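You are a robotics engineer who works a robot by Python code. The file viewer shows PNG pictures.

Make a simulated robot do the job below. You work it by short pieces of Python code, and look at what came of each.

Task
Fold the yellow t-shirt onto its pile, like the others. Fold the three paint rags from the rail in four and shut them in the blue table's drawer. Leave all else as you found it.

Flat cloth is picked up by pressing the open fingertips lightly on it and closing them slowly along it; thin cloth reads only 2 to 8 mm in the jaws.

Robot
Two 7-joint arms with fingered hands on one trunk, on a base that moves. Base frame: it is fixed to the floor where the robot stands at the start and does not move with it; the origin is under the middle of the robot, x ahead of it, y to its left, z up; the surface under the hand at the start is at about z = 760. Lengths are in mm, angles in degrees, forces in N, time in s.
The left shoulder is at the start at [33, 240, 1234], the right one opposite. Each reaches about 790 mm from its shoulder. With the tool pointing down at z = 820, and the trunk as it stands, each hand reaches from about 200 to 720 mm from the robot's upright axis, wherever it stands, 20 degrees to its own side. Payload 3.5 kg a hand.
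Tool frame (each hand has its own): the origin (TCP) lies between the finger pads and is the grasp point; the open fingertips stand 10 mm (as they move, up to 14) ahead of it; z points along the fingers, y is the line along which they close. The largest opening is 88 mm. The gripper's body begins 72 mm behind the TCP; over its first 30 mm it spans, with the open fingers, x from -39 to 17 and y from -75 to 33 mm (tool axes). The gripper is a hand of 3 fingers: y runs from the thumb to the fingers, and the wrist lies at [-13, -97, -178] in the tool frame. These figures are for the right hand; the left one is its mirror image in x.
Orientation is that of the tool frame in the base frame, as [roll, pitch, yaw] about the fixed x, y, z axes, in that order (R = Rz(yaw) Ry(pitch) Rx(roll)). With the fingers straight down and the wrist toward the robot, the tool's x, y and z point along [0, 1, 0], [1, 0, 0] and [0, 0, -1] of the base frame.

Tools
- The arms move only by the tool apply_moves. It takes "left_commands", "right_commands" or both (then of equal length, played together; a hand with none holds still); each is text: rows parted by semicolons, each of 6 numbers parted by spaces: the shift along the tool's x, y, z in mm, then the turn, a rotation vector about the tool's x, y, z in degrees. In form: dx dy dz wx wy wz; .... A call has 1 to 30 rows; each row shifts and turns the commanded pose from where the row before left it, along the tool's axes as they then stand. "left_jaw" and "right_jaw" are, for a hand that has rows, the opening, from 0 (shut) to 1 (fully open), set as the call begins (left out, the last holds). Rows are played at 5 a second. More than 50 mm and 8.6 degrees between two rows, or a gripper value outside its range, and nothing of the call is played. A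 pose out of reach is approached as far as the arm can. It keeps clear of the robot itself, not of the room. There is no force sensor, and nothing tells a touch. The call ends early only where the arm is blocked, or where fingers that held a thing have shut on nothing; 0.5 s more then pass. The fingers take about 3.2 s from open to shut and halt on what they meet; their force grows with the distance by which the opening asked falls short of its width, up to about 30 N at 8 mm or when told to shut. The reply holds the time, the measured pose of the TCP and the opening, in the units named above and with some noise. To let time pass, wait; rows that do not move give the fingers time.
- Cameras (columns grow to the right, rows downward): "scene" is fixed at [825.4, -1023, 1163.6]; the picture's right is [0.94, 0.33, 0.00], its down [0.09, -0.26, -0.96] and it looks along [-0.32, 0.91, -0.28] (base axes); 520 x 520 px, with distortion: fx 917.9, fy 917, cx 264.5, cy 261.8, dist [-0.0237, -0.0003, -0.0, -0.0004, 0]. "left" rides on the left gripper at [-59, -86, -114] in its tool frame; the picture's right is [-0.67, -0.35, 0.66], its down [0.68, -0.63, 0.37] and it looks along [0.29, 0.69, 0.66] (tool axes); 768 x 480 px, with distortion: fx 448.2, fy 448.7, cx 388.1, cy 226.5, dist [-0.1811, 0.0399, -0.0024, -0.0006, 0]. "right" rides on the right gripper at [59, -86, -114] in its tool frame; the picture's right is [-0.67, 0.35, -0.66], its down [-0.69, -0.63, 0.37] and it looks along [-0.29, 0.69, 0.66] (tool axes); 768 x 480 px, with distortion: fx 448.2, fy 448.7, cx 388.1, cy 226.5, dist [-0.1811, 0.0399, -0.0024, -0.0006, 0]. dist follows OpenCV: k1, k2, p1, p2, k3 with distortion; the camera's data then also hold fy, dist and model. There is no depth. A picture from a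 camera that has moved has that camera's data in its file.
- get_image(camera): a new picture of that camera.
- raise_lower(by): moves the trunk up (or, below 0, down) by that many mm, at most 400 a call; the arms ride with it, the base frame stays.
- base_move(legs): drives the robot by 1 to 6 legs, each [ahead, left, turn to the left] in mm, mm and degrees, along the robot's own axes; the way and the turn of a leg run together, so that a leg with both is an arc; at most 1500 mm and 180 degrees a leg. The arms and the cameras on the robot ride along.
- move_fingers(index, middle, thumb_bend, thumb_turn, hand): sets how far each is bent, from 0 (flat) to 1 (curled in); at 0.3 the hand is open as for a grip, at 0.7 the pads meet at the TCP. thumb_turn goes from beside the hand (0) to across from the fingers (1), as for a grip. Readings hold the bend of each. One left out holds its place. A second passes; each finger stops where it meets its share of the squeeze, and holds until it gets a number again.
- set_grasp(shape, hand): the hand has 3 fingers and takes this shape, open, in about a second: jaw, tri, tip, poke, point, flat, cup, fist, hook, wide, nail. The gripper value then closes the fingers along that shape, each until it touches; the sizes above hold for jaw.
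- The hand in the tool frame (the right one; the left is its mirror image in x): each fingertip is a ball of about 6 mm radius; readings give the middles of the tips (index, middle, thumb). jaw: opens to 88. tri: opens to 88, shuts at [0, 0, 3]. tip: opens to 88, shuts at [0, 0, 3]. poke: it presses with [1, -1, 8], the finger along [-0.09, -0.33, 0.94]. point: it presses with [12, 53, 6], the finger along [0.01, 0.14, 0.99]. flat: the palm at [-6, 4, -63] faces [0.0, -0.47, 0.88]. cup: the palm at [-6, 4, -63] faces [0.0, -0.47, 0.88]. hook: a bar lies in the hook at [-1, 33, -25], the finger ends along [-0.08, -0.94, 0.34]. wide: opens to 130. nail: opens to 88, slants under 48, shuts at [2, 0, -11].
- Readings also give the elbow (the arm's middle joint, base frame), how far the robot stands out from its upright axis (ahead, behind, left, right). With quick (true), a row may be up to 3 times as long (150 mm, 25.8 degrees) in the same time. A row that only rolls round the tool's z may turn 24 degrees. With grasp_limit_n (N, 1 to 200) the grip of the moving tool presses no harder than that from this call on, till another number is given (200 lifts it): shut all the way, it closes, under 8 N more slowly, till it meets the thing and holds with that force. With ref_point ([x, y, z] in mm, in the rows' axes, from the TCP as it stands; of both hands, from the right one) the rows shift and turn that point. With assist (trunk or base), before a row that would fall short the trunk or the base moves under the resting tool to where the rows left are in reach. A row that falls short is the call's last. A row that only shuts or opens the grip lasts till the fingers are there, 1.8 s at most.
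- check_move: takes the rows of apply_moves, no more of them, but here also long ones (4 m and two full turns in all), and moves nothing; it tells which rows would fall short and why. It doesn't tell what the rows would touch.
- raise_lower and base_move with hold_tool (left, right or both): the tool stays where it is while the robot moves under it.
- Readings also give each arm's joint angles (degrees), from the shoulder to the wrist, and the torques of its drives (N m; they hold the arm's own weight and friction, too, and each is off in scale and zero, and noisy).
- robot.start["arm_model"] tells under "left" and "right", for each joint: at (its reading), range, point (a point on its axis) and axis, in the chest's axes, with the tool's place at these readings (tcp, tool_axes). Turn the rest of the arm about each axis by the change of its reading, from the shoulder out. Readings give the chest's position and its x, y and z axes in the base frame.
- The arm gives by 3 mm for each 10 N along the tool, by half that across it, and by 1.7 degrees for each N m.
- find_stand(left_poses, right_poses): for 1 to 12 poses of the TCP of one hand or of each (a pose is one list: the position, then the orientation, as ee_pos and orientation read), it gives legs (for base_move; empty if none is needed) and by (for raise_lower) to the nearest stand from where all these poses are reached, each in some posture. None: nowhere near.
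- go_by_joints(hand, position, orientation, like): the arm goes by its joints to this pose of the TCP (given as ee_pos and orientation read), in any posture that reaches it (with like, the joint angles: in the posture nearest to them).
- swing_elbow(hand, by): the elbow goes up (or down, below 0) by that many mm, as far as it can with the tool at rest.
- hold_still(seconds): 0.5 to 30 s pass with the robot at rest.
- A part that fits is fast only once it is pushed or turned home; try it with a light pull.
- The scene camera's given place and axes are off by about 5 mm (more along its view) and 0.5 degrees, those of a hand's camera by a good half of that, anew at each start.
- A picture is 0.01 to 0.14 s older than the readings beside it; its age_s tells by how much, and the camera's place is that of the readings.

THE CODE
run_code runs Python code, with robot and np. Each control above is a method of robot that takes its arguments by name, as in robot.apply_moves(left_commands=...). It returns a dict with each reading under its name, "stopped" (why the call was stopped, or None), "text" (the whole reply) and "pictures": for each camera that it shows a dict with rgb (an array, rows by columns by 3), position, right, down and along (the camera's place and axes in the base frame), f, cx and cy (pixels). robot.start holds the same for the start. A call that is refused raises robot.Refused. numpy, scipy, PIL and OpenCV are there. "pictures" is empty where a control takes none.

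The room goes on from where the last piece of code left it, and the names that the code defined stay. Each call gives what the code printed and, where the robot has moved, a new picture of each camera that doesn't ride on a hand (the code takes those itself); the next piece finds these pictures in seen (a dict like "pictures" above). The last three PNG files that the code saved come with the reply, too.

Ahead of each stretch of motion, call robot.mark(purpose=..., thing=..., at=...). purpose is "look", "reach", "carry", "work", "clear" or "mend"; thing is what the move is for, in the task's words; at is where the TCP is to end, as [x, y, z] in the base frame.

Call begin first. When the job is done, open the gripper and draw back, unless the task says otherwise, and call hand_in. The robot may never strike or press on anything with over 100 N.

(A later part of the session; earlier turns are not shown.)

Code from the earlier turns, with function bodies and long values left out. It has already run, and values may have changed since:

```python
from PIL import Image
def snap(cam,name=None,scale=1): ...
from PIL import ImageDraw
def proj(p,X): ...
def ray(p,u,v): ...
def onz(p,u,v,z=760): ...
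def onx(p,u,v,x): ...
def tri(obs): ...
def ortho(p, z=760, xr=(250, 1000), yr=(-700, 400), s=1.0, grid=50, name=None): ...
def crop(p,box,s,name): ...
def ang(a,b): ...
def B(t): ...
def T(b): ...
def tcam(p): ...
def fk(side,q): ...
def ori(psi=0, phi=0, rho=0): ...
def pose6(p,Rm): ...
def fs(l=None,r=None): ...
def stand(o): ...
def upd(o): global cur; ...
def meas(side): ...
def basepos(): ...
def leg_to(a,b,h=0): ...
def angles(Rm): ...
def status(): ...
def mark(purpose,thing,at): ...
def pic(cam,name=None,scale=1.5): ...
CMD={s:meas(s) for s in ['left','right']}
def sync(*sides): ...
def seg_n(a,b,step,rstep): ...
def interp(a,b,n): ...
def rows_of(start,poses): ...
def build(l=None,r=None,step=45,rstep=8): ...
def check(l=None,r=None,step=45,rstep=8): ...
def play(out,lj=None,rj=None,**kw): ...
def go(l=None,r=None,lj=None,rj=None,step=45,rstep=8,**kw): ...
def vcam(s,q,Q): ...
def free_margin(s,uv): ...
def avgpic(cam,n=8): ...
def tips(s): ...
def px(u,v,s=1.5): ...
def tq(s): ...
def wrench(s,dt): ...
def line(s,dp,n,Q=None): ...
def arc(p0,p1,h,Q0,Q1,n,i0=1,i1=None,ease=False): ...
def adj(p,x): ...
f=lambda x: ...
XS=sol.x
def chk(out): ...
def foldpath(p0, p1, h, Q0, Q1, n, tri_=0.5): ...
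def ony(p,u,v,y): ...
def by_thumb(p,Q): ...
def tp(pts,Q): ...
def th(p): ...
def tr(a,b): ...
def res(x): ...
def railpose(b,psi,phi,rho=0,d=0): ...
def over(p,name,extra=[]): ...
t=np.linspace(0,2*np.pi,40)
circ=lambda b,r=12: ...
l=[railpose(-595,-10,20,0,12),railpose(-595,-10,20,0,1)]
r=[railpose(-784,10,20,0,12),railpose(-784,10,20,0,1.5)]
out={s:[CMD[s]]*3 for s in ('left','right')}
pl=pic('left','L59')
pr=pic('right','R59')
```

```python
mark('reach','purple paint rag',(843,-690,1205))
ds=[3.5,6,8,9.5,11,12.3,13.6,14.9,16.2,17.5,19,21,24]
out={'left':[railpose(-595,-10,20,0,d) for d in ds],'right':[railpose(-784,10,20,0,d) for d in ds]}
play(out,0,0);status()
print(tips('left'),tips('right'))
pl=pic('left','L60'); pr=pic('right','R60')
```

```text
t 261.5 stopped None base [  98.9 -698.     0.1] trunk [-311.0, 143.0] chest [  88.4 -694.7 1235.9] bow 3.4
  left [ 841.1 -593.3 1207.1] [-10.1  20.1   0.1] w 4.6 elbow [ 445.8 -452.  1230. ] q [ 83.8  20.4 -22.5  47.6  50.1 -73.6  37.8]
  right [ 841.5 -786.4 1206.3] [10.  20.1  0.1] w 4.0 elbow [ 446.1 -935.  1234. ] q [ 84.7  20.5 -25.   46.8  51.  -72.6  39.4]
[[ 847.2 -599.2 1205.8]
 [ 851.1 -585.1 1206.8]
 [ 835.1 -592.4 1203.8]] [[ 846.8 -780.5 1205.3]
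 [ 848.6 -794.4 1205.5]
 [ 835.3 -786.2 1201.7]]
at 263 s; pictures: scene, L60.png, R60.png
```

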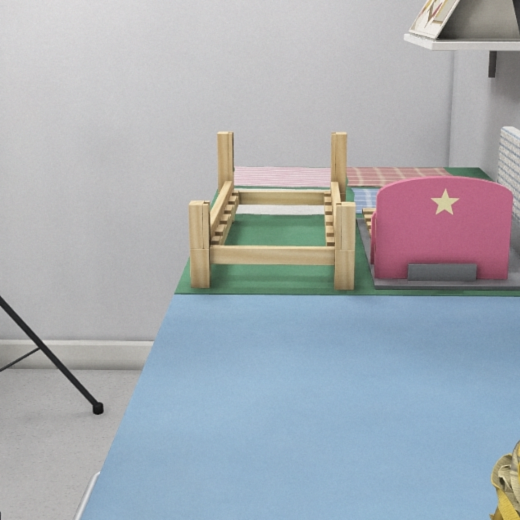

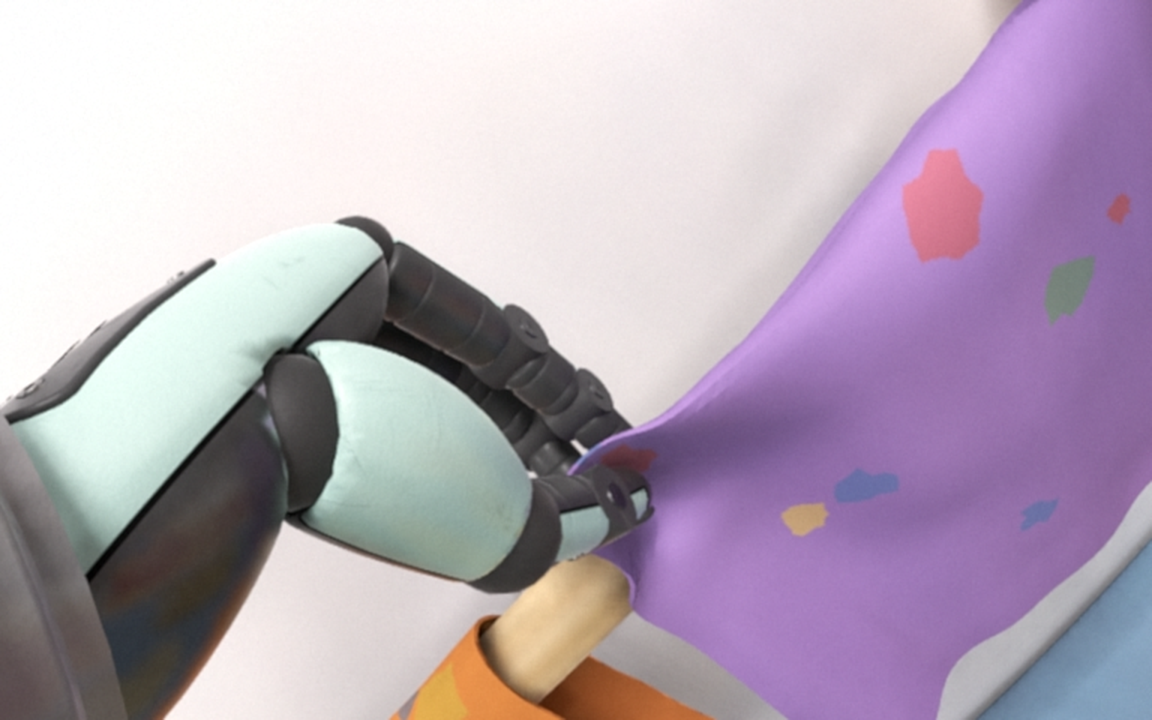

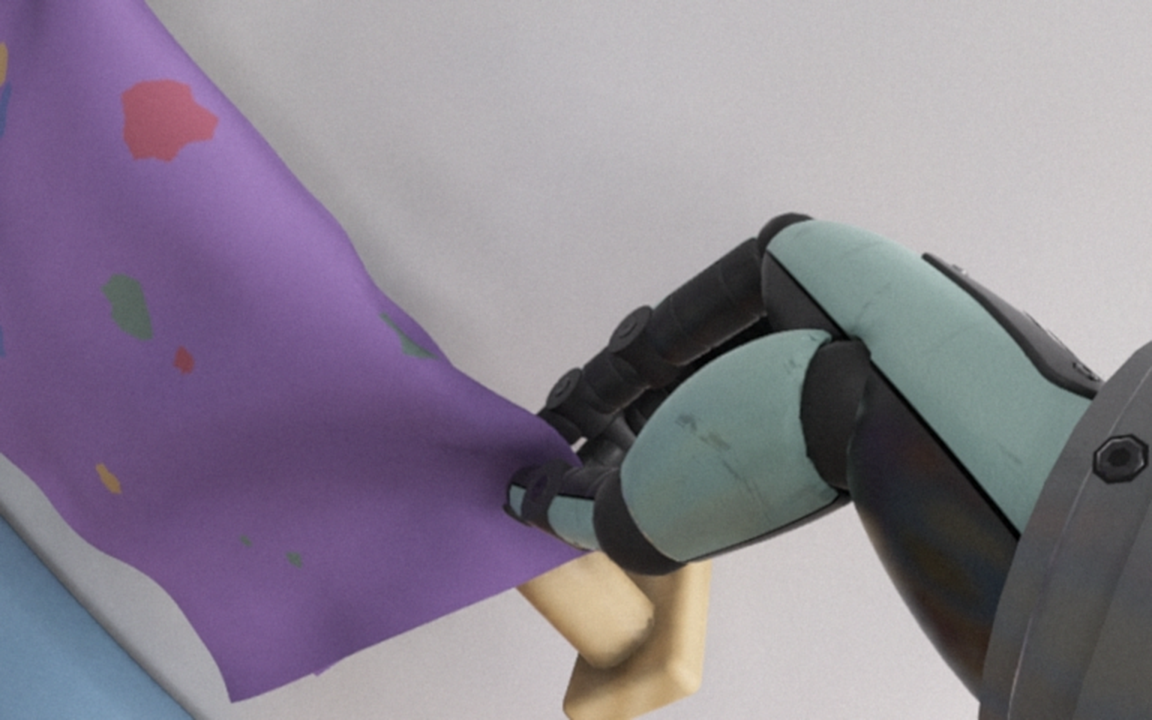

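```python
mark('carry','purple paint rag',(560,-640,1060))
W=[((825,1250),22),((785,1315),28),((735,1345),34),((680,1330),36),((630,1240),34),((605,1100),30)]
l=[((a,-594,z),ori(-10,f)) for (a,z),f in W];r=[((a,-785,z),ori(10,f)) for (a,z),f in W]
out=build(l,r,step=[17,26,22,22,36,38]);print(chk(out))
play(out,0,0,grasp_limit_n=200);status()
upd(robot.base_move(legs=[leg_to(52,-650,0)]));sync();status()
ps=adj(pic('scene','S61'),XS);pl=pic('left','L61'); pr=pic('right','R61')
```

```text
19 every row is in reach
True
t 266.8 stopped None base [  98.9 -698.     0.1] trunk [-311.0, 143.0] chest [  85.8 -694.7 1236.1] bow 3.3
  left [ 600.8 -594.8 1101.8] [-9.8 30.  -0.1] w 0.0 elbow [ 334.4 -338.8 1042. ] q [  39.9   30.7  -29.8  127.6   38.  -101.9   75.8]
  right [ 601.  -785.8 1102.2] [ 9.8 30.3  0.1] w 0.0 elbow [  342.8 -1051.5  1051. ] q [  41.9   31.8  -32.5  127.3   37.8 -102.3   79.1]
t 268.9 stopped None base [  51.5 -645.4    0.3] trunk [-311.0, 143.0] chest [  37.8 -643.4 1236.1] bow 3.2
  left [ 553.6 -543.6 1102.1] [-9.8 30.  -0.2] w 0.0 elbow [ 287.9 -289.7 1043. ] q [  40.    30.7  -29.7  127.4   38.1 -101.8   75.7]
  right [ 553.8 -734.3 1102.5] [ 9.9 30.2  0. ] w 0.0 elbow [  296.3 -1002.5  1051. ] q [  42.    31.7  -32.6  127.    37.8 -102.2   79.1]
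at 272 s; pictures: scene, S61.png, L61.png, R61.png
```

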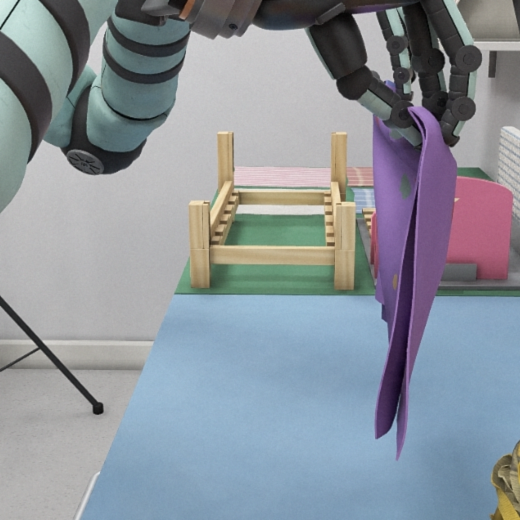

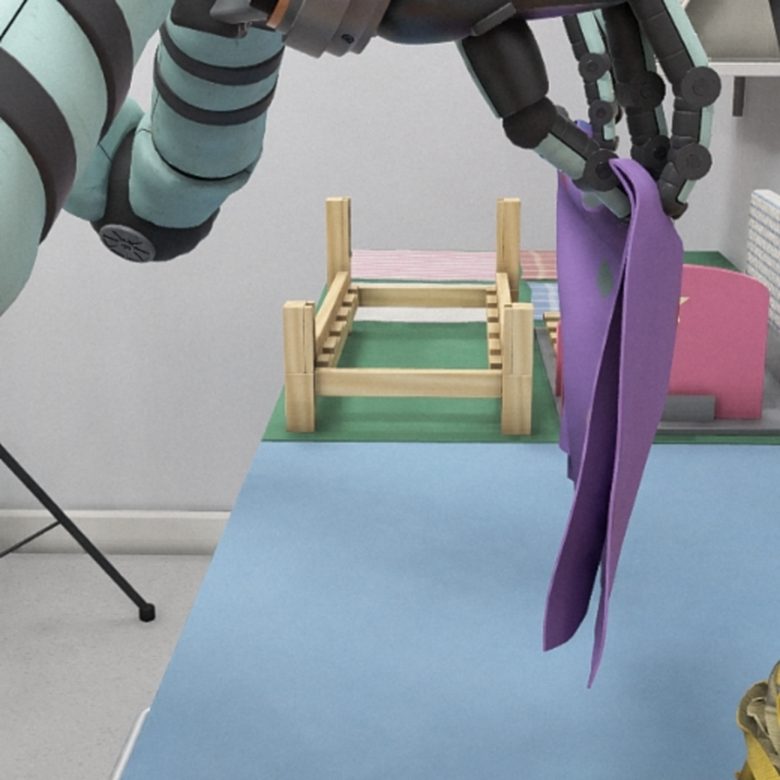

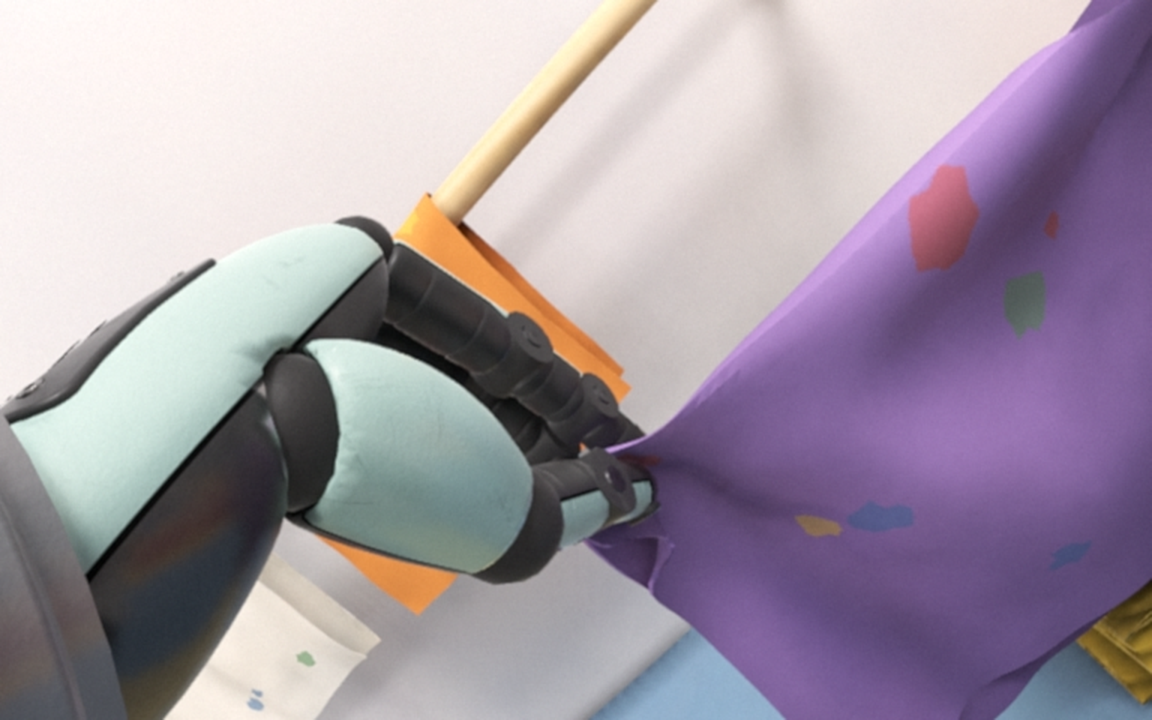

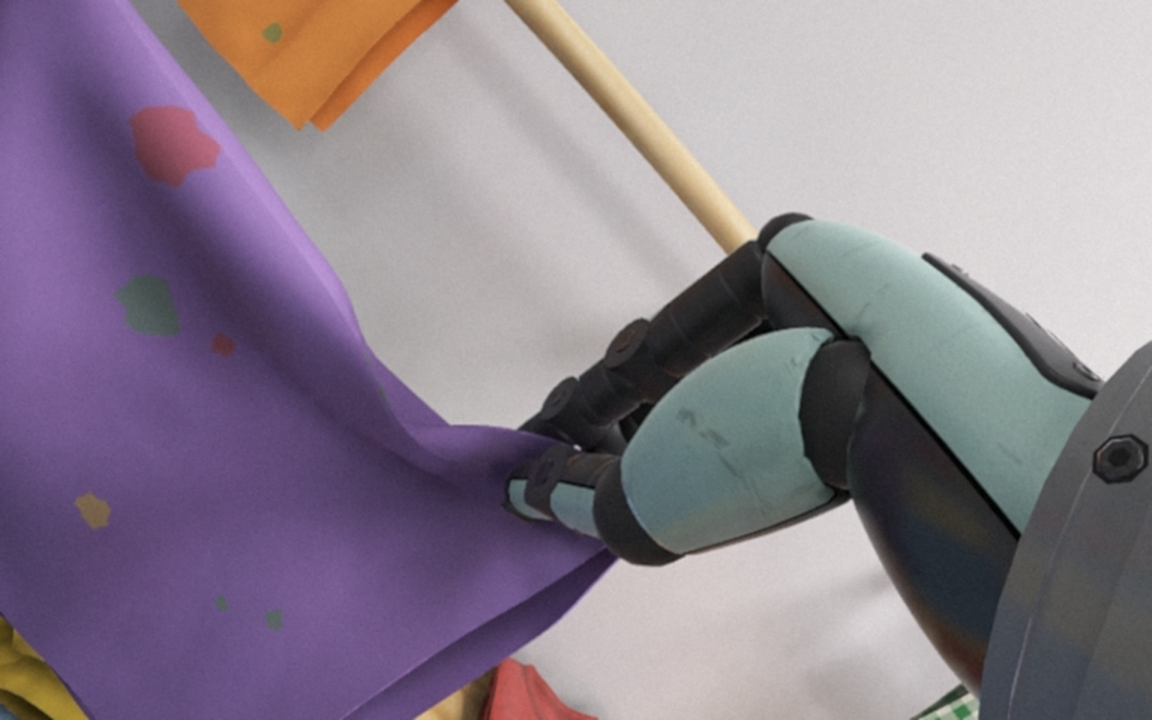

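```python
for b in (-745,-755):
    print(b,'front',ony(ps,*px(545,650),b),'back',ony(ps,*px(590,688),b),'top',ony(ps,*px(620,159),b))
print('left',ony(ps,*px(563,450),-530),ony(ps,*px(572,480),-530))
print(CMD['left'][0],CMD['right'][0])
P61=(ps,pl,pr)
print('orange corners',tri([(pl,*px(630,387)),(pr,*px(300,130))]),tri([(pl,*px(622,371)),(pr,*px(323,131))]),'TR',onx(pl,*px(429,193),853),'BL',onx(pl,*px(421,613),838),'white',onx(pl,*px(366,657),838),onx(pl,*px(381,639),865))
```

```text
-745 front [ 525.  -745.   932.6] back [ 542.3 -745.   917.1] top [ 545.6 -745.  1113.9]
-755 front [ 524.2 -755.   937.6] back [ 541.1 -755.   922.4] top [ 544.3 -755.  1115. ]
left [ 549.3 -530.   940. ] [ 554.5 -530.   923.6]
[ 553.6 -543.6 1102.1] [ 553.8 -734.3 1102.5]
orange corners (array([ 851.8, -522.7, 1009.6]), [1.2211567186925818, 1.2211567186926993]) (array([ 881.3, -524. , 1012.2]), [1.0571828651216366, 1.0571828651219424]) TR [ 853.  -533.8 1193.9] BL [ 838.  -294.6 1010.8] white [ 838.  -233.1 1018. ] [ 865.  -234.4 1010.5]
at 272 s; pictures: none, as the robot has not moved
```

```python
def laypath(bl,br,aend=378,h=183):
    z0=761+h
    W=[((aend+208,z0+35),28),((aend+200,z0+2),28),((aend+170,z0-36),29),((aend+95,z0-104),32),((aend+30,800),35),((aend,784),36)]
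    l=[((a,bl,z),ori(-10,f)) for (a,z),f in W];r=[((a,br,z),ori(10,f)) for (a,z),f in W]
    return build(l,r,step=[36,17,17,21,20,12])
out=laypath(-544,-734);print(chk(out))
def sidepose(s,a,b,z,phi=0,lean=15):
    return (np.array([a,b,z],float),ori(-90,phi,lean) if s=='left' else ori(90,phi,-lean))
c0=dict(CMD)
for al,ar in ((390,520),(520,390)):
    l=[((350,-544,790),ori(-10,36)),((al-10,-480,860),ori(-55,10,8)),sidepose('left',al,-525,830),sidepose('left',al,-525,769),sidepose('left',al,-640,860,5),sidepose('left',al,-750,790,-10)]
    r=[((350,-734,790),ori(10,36)),((ar-10,-660,860),ori(55,10,-8)),sidepose('right',ar,-525,830),sidepose('right',ar,-525,769),sidepose('right',ar,-640,860,5),sidepose('right',ar,-750,790,20)]
    print(al,ar,end=' ');chk(build(l,r,step=60,rstep=20))
```

```text
21 every row is in reach
True
390 520 22 every row is in reach
520 390 22 every row is in reach
at 272 s; pictures: scene
```

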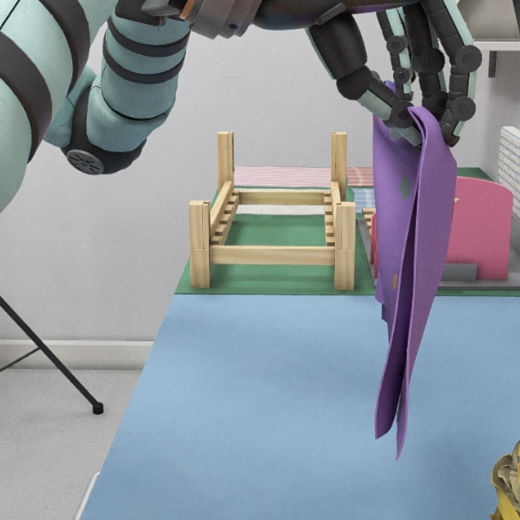

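```python
mark('carry','purple paint rag',(378,-639,784))
play(out);status()
pl=pic('left','L62'); pr=pic('right','R62')
```

```text
t 276.9 stopped None base [  51.7 -645.7    0.3] trunk [-311.0, 143.0] chest [  37.6 -645.8 1236. ] bow 3.2
  left [ 380.9 -545.   782.9] [-10.1  36.    0.1] w 0.0 elbow [  50.7 -274.5  963. ] q [ -4.7  30.2 -56.3 106.6 -55.1 -53.1 105.8]
  right [ 380.7 -736.1  782.1] [10.2 35.6 -0. ] w 0.0 elbow [   72.1 -1019.6   963. ] q [ -0.8  30.9 -61.  106.2 -51.3 -58.9 108.5]
at 277 s; pictures: scene, L62.png, R62.png
```

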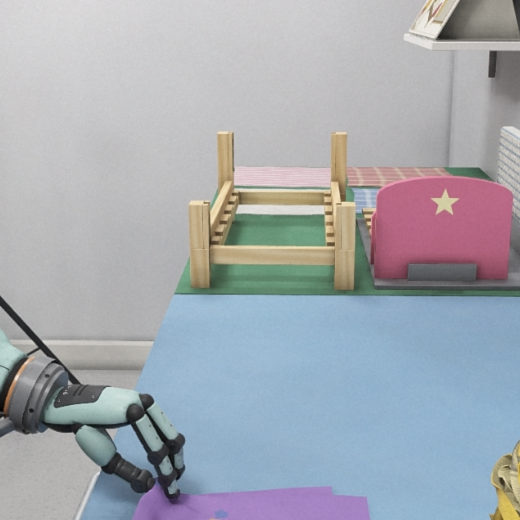

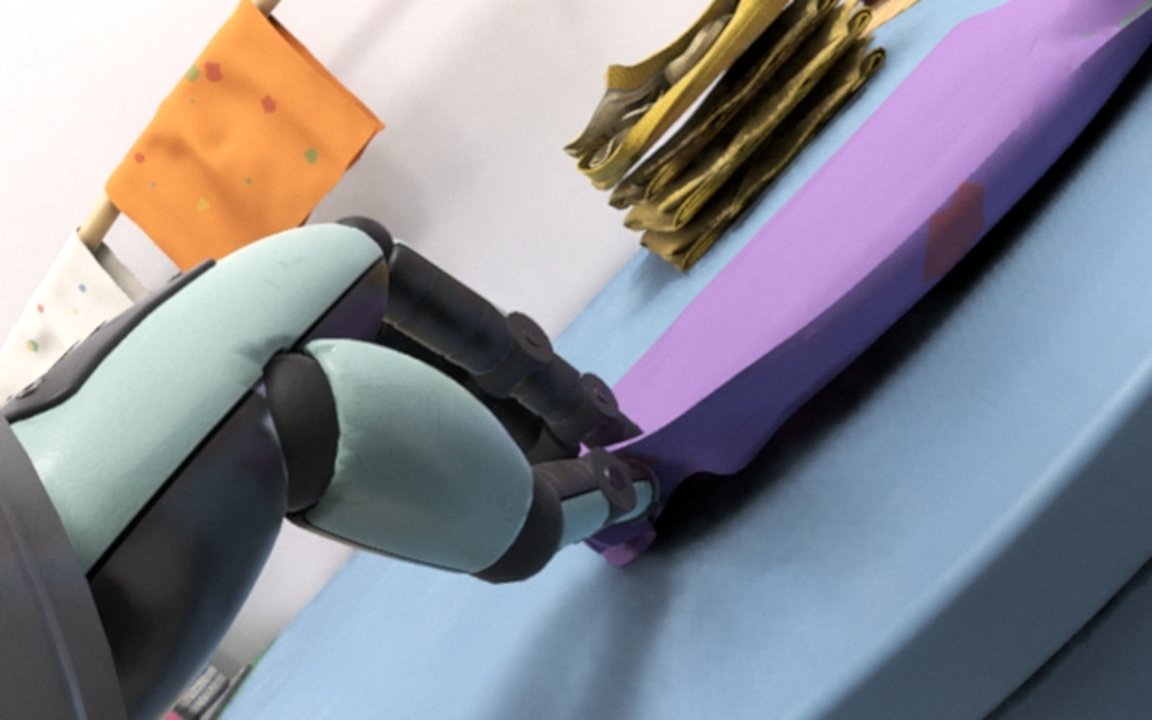

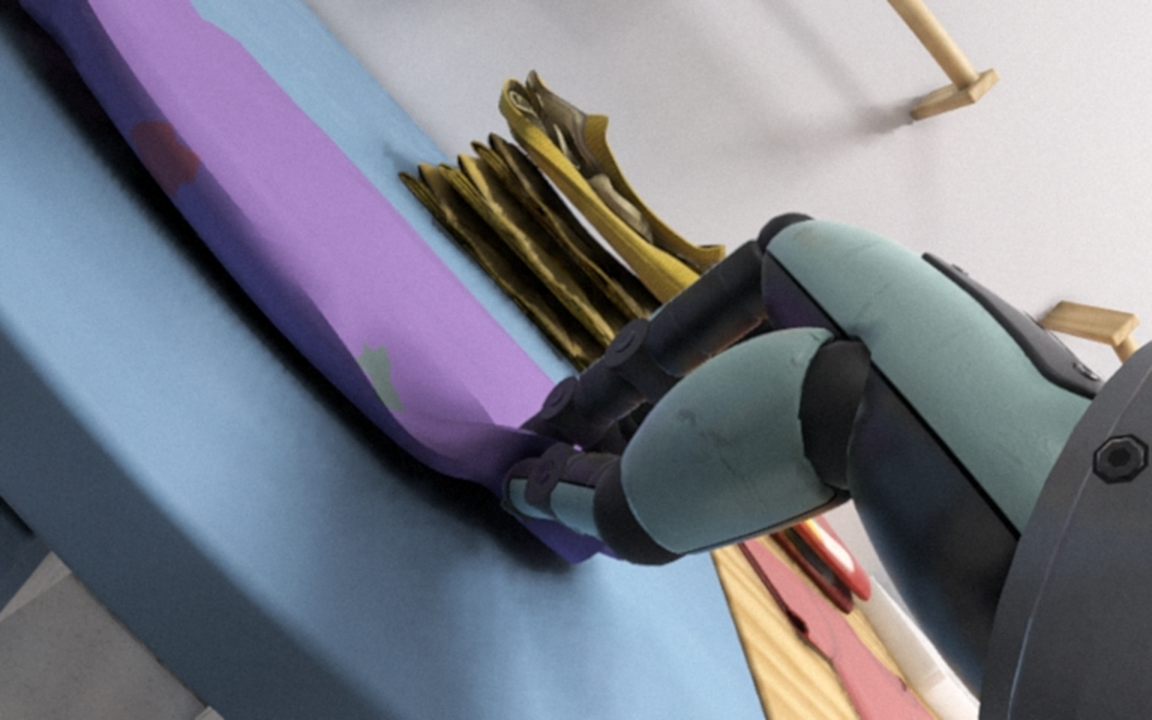

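```python
def chain(*parts):
    # parts: dicts of rows, or (l,r,step,rstep) waypoint specs, joined without a stop
    c0=dict(CMD);out={}
    for p in parts:
        o=p if isinstance(p,dict) else build(*p)
        for s in o: out.setdefault(s,[]);out[s]+=o[s];CMD[s]=o[s][-1]
    CMD.update(c0);return out
def release_back():
    o={}
    for s in ('left','right'):
        p,Q=CMD[s];o[s]=[(p+np.array(d,float),Q) for d in ((0,0,1),(-1,0,2),(-5,0,3),(-14,0,4),(-27,0,8))]
    return o
mark('reach','purple paint rag',(455,-525,840))
out=chain(release_back(),([((352,-520,835),ori(-28,24,3)),((375,-505,865),ori(-60,8,9)),sidepose('left',392,-520,845)],
                          [((385,-715,840),ori(28,24,-3)),((480,-630,870),ori(60,8,-9)),sidepose('right',522,-535,845)],45,8))
print(chk(out))
play(out,0.36,0.36);status()
pl=pic('left','L63'); pr=pic('right','R63');ps=adj(pic('scene'),XS)
```

```text
17 every row is in reach
True
t 281.6 stopped None base [  51.8 -645.6    0.3] trunk [-311.0, 143.0] chest [  40.3 -644.6 1236. ] bow 3.4
  left [ 395.4 -521.7  843.6] [-90.1  -0.3  14.9] w 33.0 elbow [ 312.4 -204.1 1197. ] q [  68.2   60.2 -105.6  119.3   37.   -21.7   17.3]
  right [ 525.2 -536.7  843.2] [ 90.2  -0.  -14.9] w 32.3 elbow [ 390.2 -855.7 1176. ] q [  82.1   14.6 -104.    69.1   91.9  -20.3  -15. ]
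at 282 s; pictures: scene, L63.png, R63.png
```

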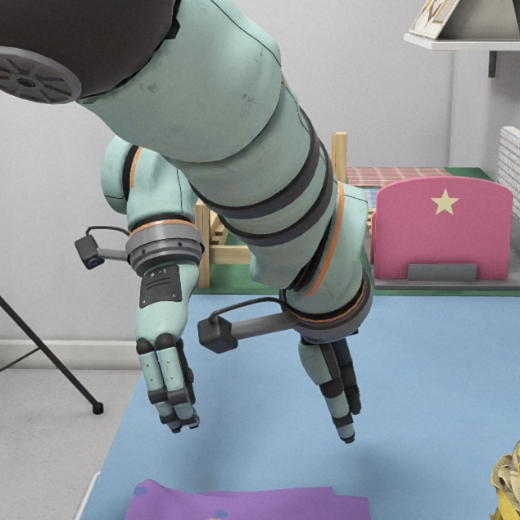

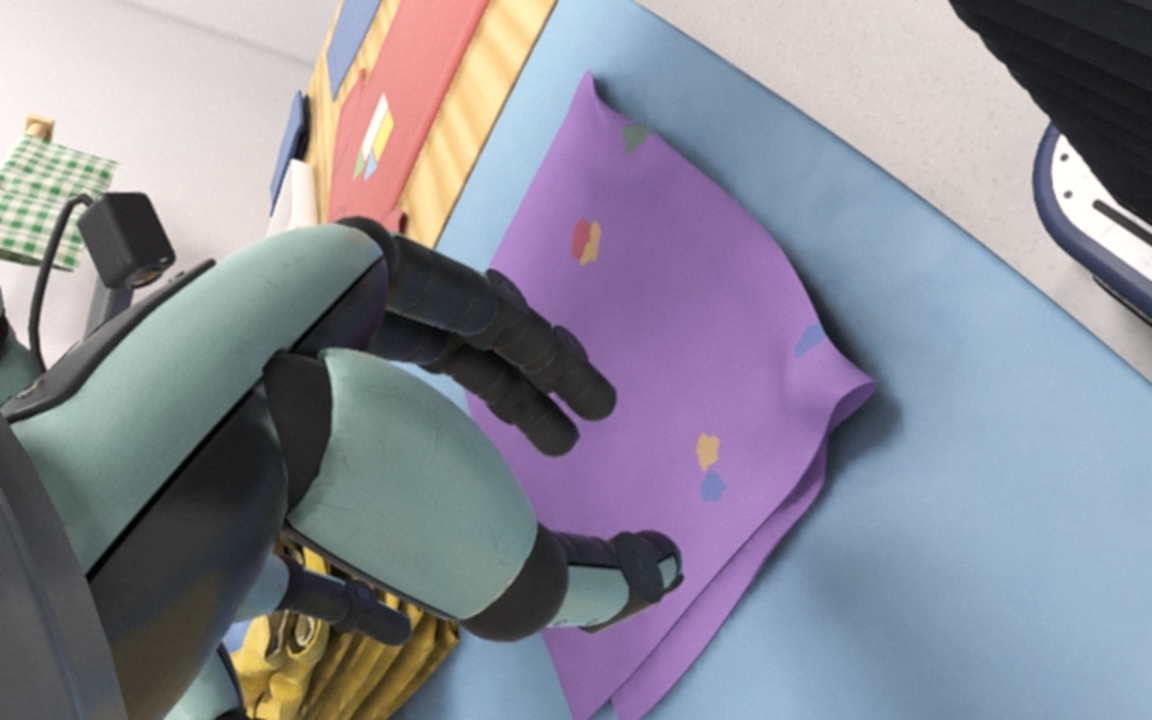

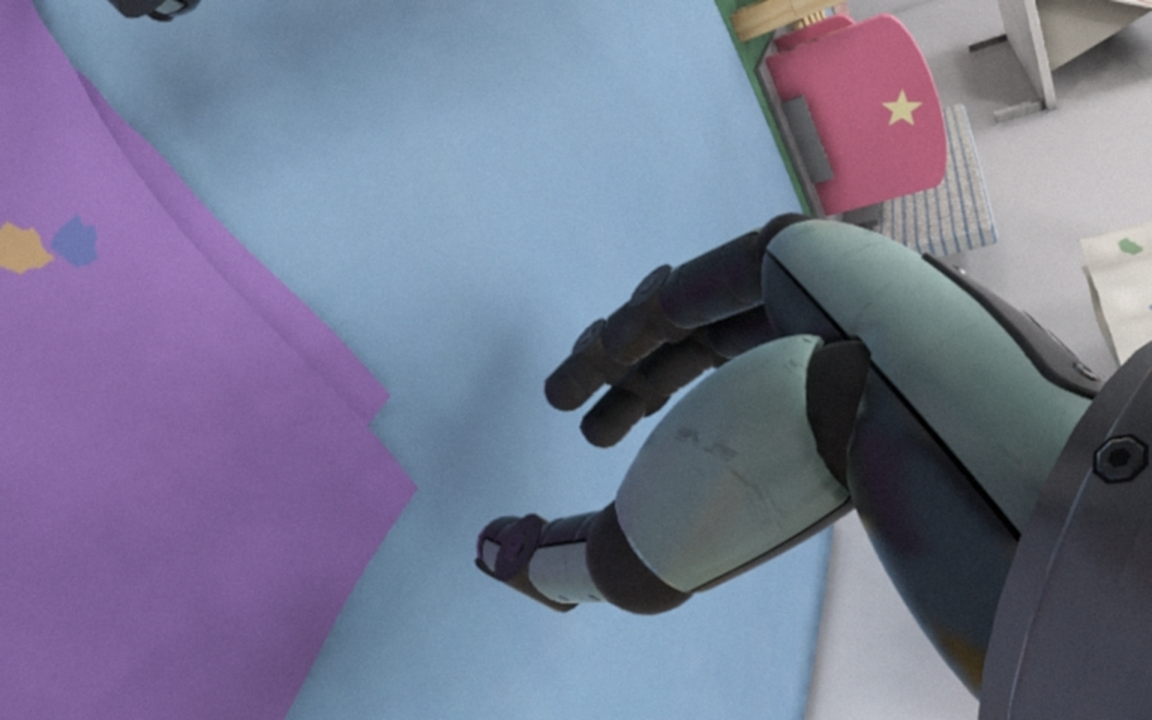

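```python
P63=(pl,pr)
def two(pl,pr,z,xr,yr,s,name):
    I1=ortho(pl,z=z,xr=xr,yr=yr,s=s);I2=ortho(pr,z=z,xr=xr,yr=yr,s=s)
    I=Image.new('RGB',(I1.width*2,I1.height));I.paste(I1,(0,0));I.paste(I2,(I1.width,0));I.save(name+'.png')
two(pl,pr,764,(320,620),(-800,-470),2.0,'O63')
print('R: bottom corner',onz(pr,*px(390,397),762),'top corner',onz(pr,*px(418,489),764))
print('L: fold left',onz(pl,*px(876,384),775),'fold right',onz(pl,*px(588,70),775),'edge',[onz(pl,*px(*q),763).round() for q in ((825,480),(760,570),(640,716))],[onz(pl,*px(*q),765).round() for q in ((820,450),(740,550),(590,716))],'right edge',onz(pl,*px(490,268),764))
```

```text
R: bottom corner [ 521.1 -504.7  762. ] top corner [ 548.5 -520.8  764. ]
L: fold left [ 357.2 -520.7  775. ] fold right [ 350.1 -744.4  775. ] edge [array([ 392., -518.,  763.]), array([ 429., -513.,  763.]), array([ 510., -503.,  763.])] [array([ 387., -525.,  765.]), array([ 430., -522.,  765.]), array([ 536., -516.,  765.])] right edge [ 479.5 -758.6  764. ]
at 282 s; pictures: O63.png
```

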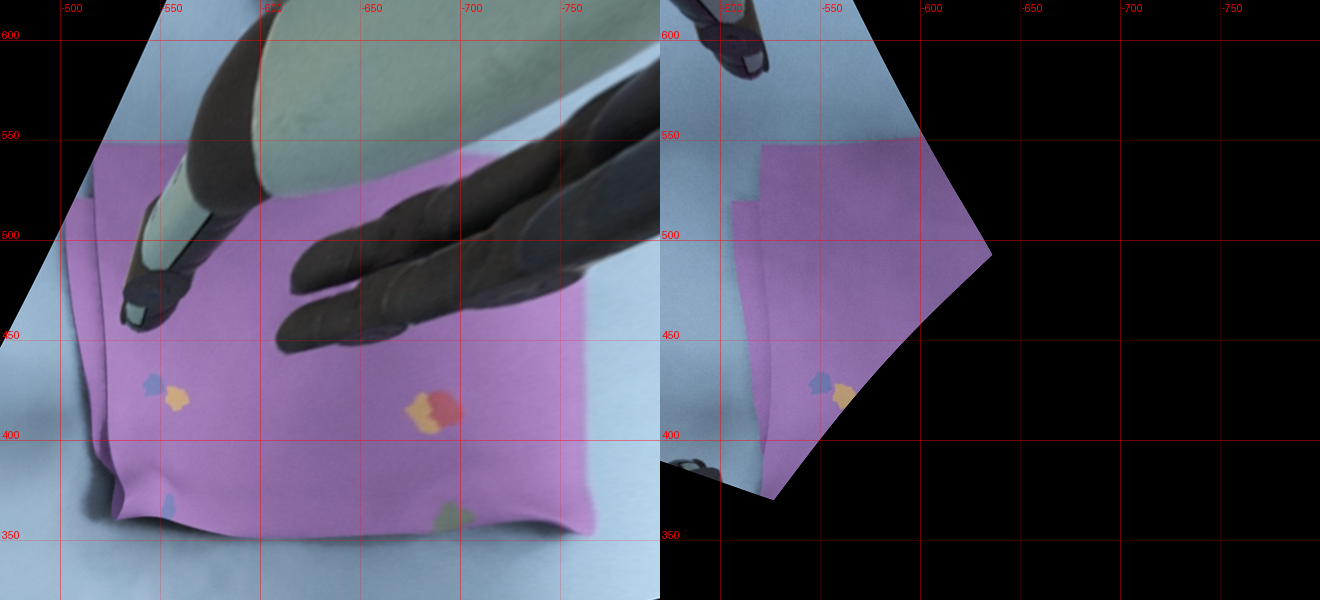

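```python
mark('work','purple paint rag',(386,-531,770))
l=[sidepose('left',405,-535,790,0,6),sidepose('left',406,-536,770.5,0,5),sidepose('left',386,-531,770.5,0,5)]
r=[sidepose('right',512,-530,825),sidepose('right',510,-528,818),sidepose('right',508,-526,812)]
out=build(l,r,step=[28,8,5]);print(chk(out))
play(out,0.45,0.45);status();print(tips('left'))
pl=pic('left','L64'); pr=pic('right','R64');ps=adj(pic('scene'),XS)
two(pl,pr,764,(320,620),(-800,-470),2.0,'O64')
```

```text
11 every row is in reach
True
t 284.2 stopped None base [  51.7 -645.7    0.3] trunk [-311.0, 143.0] chest [  40.1 -644.7 1236.1] bow 3.3
  left [ 390.3 -532.6  771.6] [-90.1   0.2   4.9] w 39.9 elbow [ 347.3 -256.9 1173. ] q [  71.1   47.  -117.5  102.1   44.5   -5.7   12.3]
  right [ 510.8 -528.2  810.3] [ 90.1  -0.  -14.8] w 39.3 elbow [ 381.7 -842.6 1152. ] q [  78.6   10.8 -105.4   65.3   86.4  -18.1  -12.3]
[[ 385.3 -558.5  768.7]
 [ 399.4 -558.6  769.9]
 [ 390.7 -507.3  769.5]]
at 284 s; pictures: scene, L64.png, R64.png, O64.png
```

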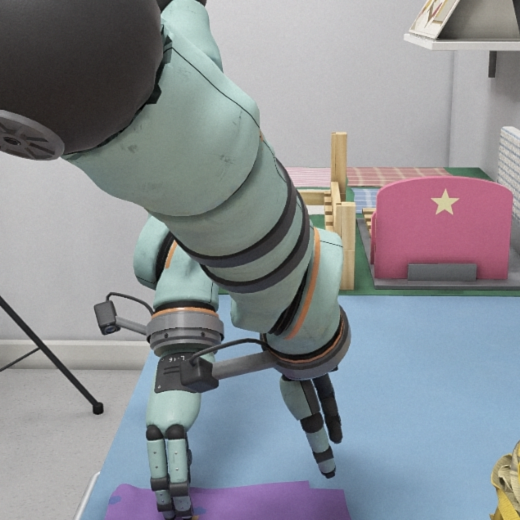

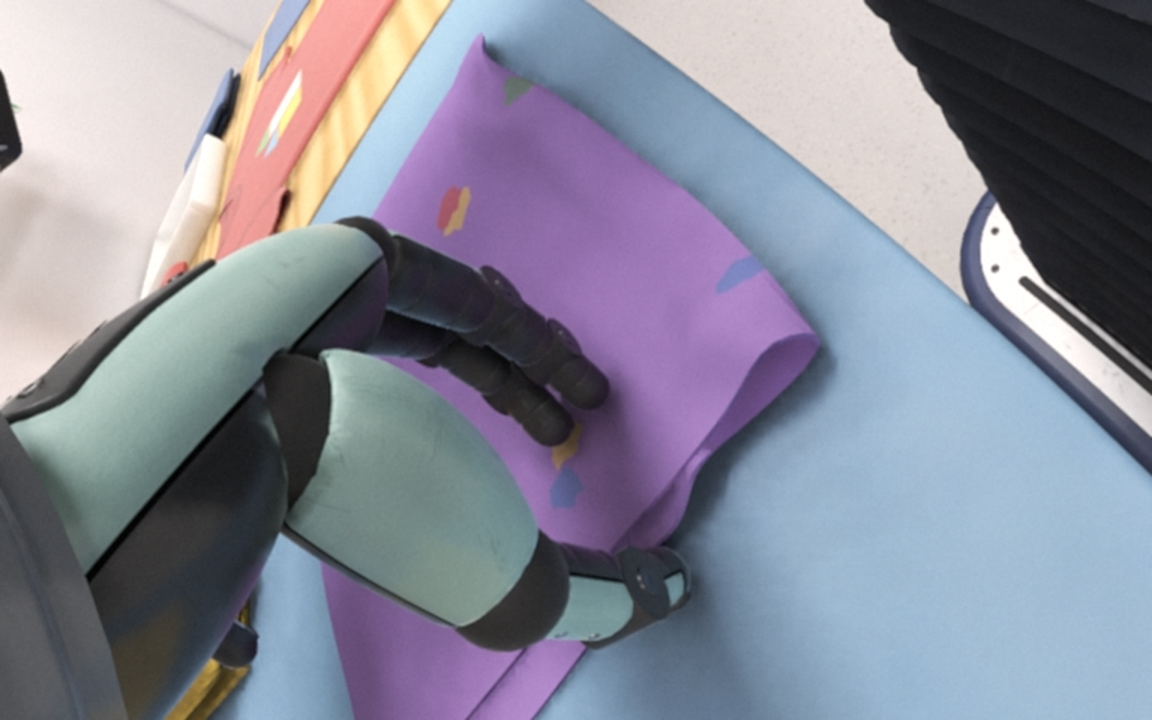

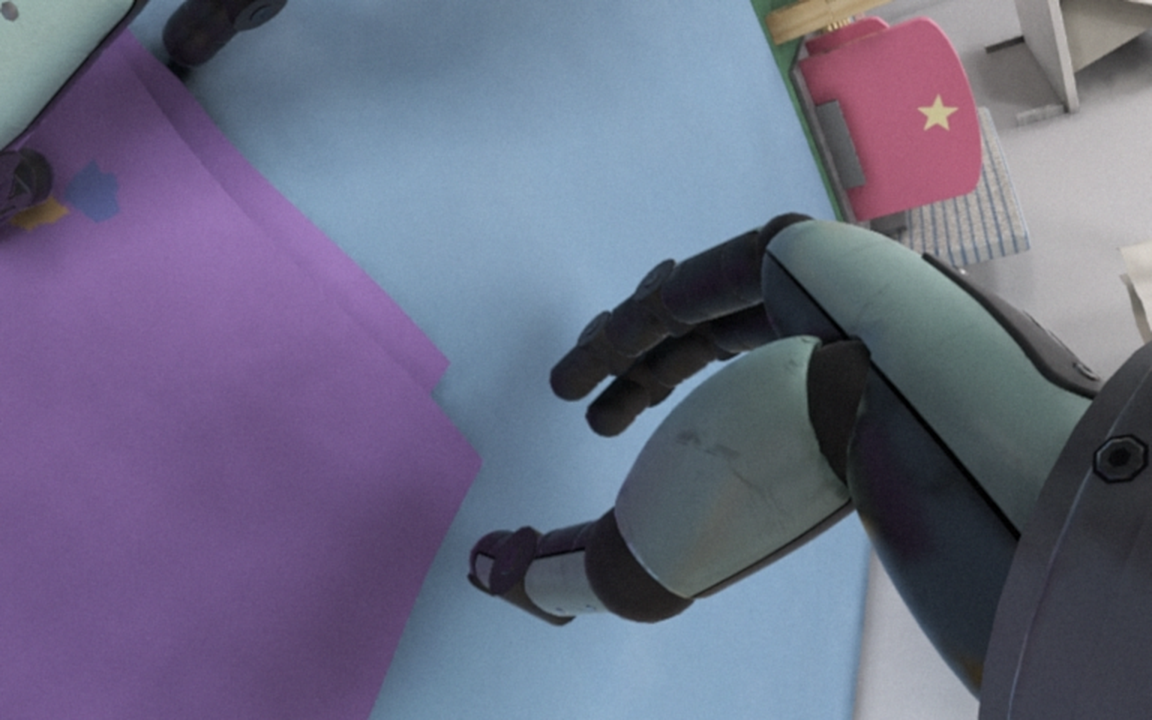

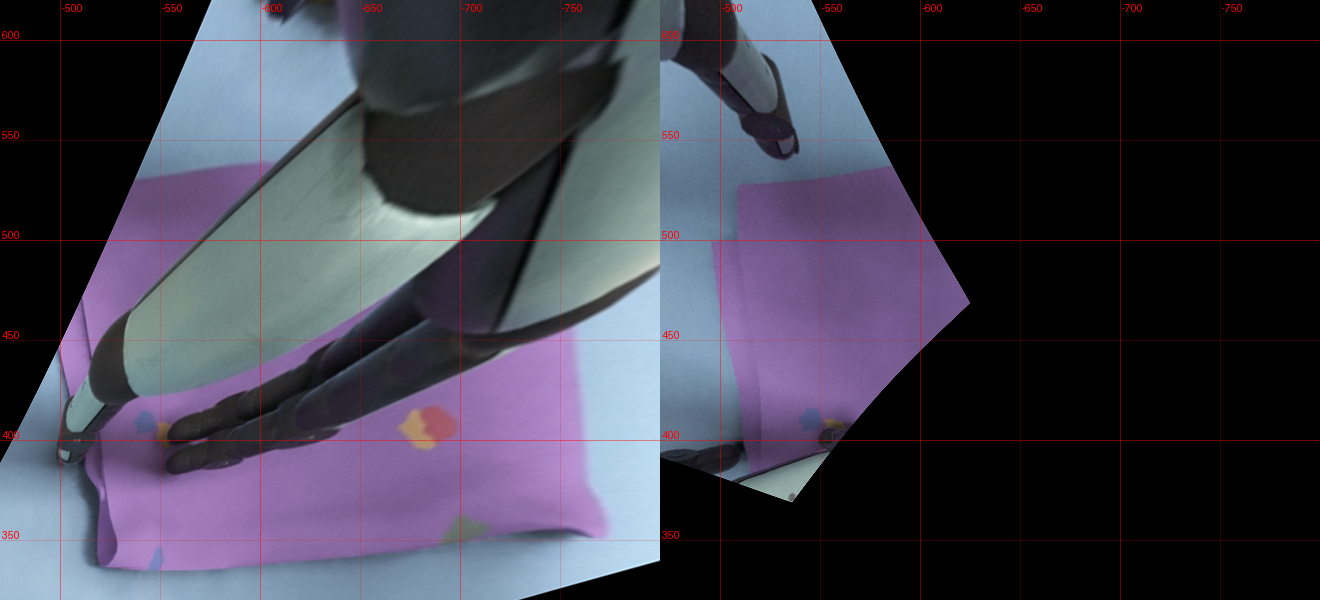

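```python
mark('reach','purple paint rag',(436,-541,769))
pL,QL_=CMD['left']
l=[(pL,QL_),(pL+[0,0,-1.5],QL_)]
r=[sidepose('right',484,-516,790,0,7),sidepose('right',482,-516,769,0,6)]
out=build(l,r,step=[18,9])
def closing(shift,n=6,hold=2):
    o={}
    for s,d in shift.items():
        L=line(s,d,n);o[s]=L+[L[-1]]*hold
    return o
print(chk(out))
play(out,0.45,0.45);status();print(tips('left'),tips('right'))
pl=pic('left','L65'); pr=pic('right','R65')
```

```text
5 every row is in reach
True
t 285.6 stopped None base [  51.7 -645.7    0.3] trunk [-311.0, 143.0] chest [  38.3 -645.1 1236.2] bow 3.3
  left [ 389.1 -533.2  771.2] [-90.    0.3   5. ] w 39.9 elbow [ 347.  -257.9 1172. ] q [  70.9   46.9 -117.4  101.9   44.4   -5.5   12.2]
  right [ 484.4 -517.6  770.7] [90.1 -0.1 -6. ] w 39.9 elbow [ 356.1 -827.3 1101. ] q [ 68.5   5.1 -95.8  52.7 107.2 -28.8 -35.3]
[[ 384.5 -558.2  768.7]
 [ 398.3 -559.2  769.5]
 [ 389.5 -507.9  769.1]] [[ 480.  -491.3  767.4]
 [ 493.3 -491.7  767.9]
 [ 484.4 -544.2  769. ]]
at 286 s; pictures: scene, L65.png, R65.png
```

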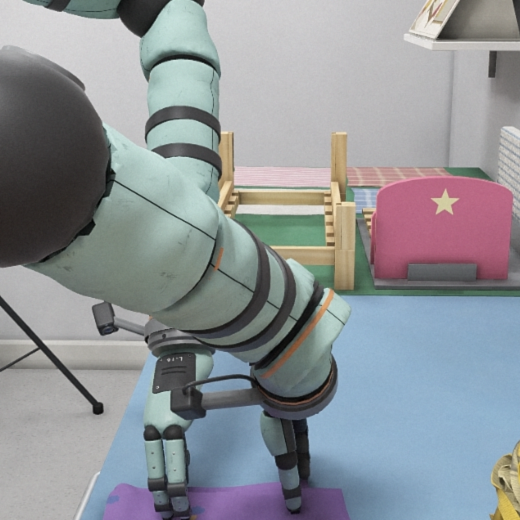

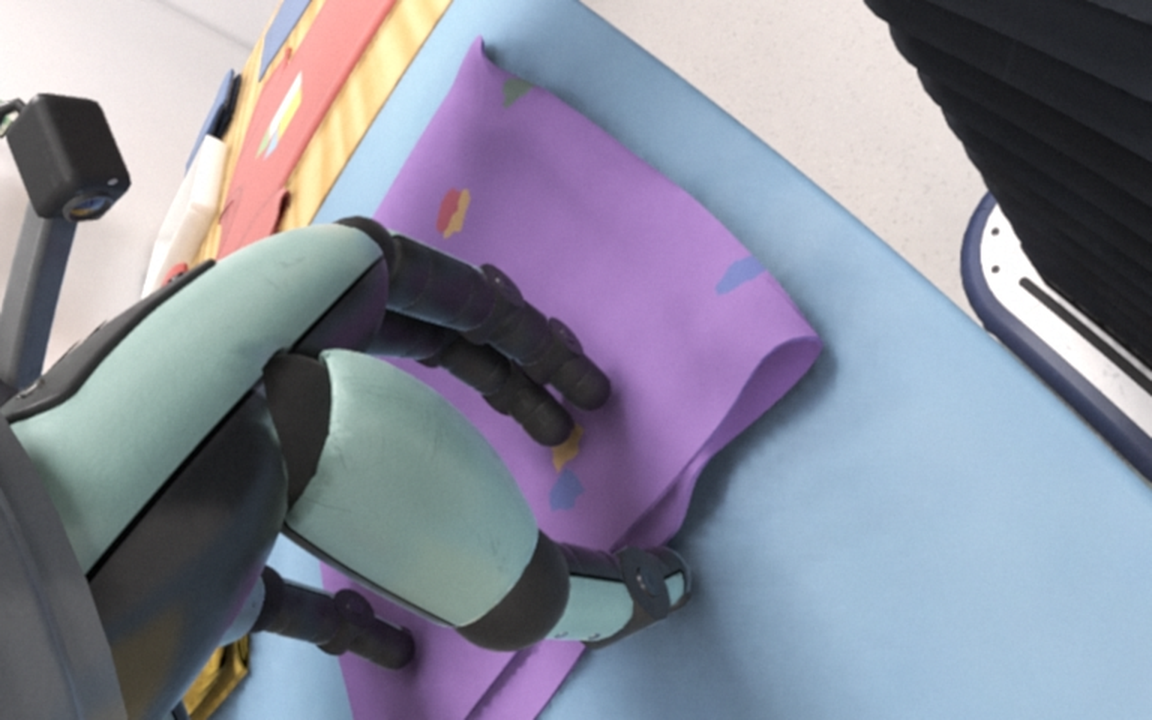

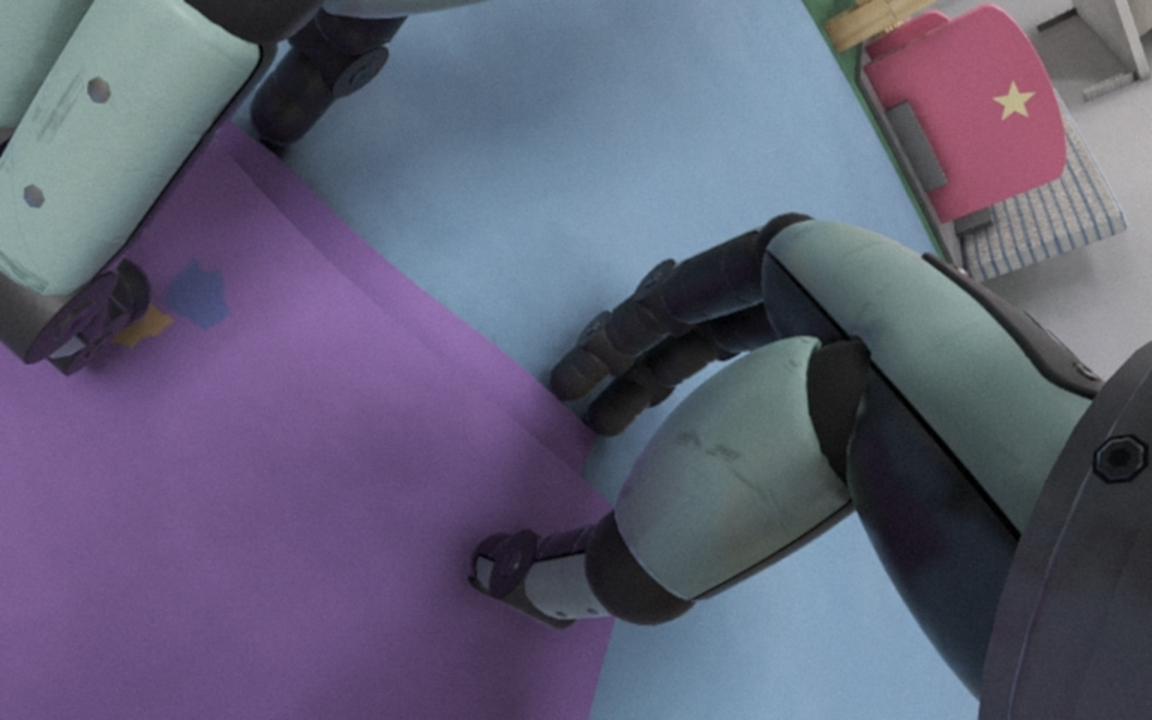

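```python
out=closing({'left':(0,-15,-1),'right':(0,-15,-0.5)},6,2)
play(out,0,0);status()
mark('work','purple paint rag',(445,-715,785))
pL,pR=CMD['left'][0].copy(),CMD['right'][0].copy();print(pL,pR)
eL=np.array([399.,-715,787]);eR=np.array([495.,-712,785])
FL=foldpath(pL,eL,64,CMD['left'][1],ori(-90,-14,6),14);FR=foldpath(pR,eR,64,CMD['right'][1],ori(90,22,-6),14)
print(chk({'left':FL,'right':FR}))
play({'left':FL[:5],'right':FR[:5]});status()
pl=pic('left','L66'); pr=pic('right','R66')
```

```text
t 287.7 stopped None base [  51.7 -645.7    0.3] trunk [-311.0, 143.0] chest [  37.8 -645.8 1236.1] bow 3.2
  left [ 389.3 -548.1  770.7] [-90.2  -0.1   5. ] w 0.3 elbow [ 350.7 -266.3 1167. ] q [  70.7   44.9 -116.2  101.4   45.2   -7.8   13.5]
  right [ 484.6 -532.4  771.1] [90.1  0.1 -6. ] w 0.0 elbow [ 359.6 -843.1 1103. ] q [ 68.4   8.2 -96.2  56.3 106.  -27.9 -34.6]
[ 386. -546.  768.] [ 482.  -531.   768.5]
14 every row is in reach
True
t 289.9 stopped None base [  51.7 -645.7    0.3] trunk [-311.0, 143.0] chest [  40.5 -645.4 1236.3] bow 3.4
  left [ 393.2 -595.7  826.9] [-90.1  -5.    5.2] w 0.0 elbow [ 374.1 -298.8 1204. ] q [  79.8   40.9 -113.1  109.2   54.   -23.4   23.2]
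  right [ 488.7 -584.7  826.4] [89.9  7.9 -5.9] w 0.0 elbow [ 372.7 -932.  1133. ] q [ 69.3  26.2 -93.5  77.8 106.3 -22.5 -36.9]
at 291 s; pictures: scene, L66.png, R66.png
```

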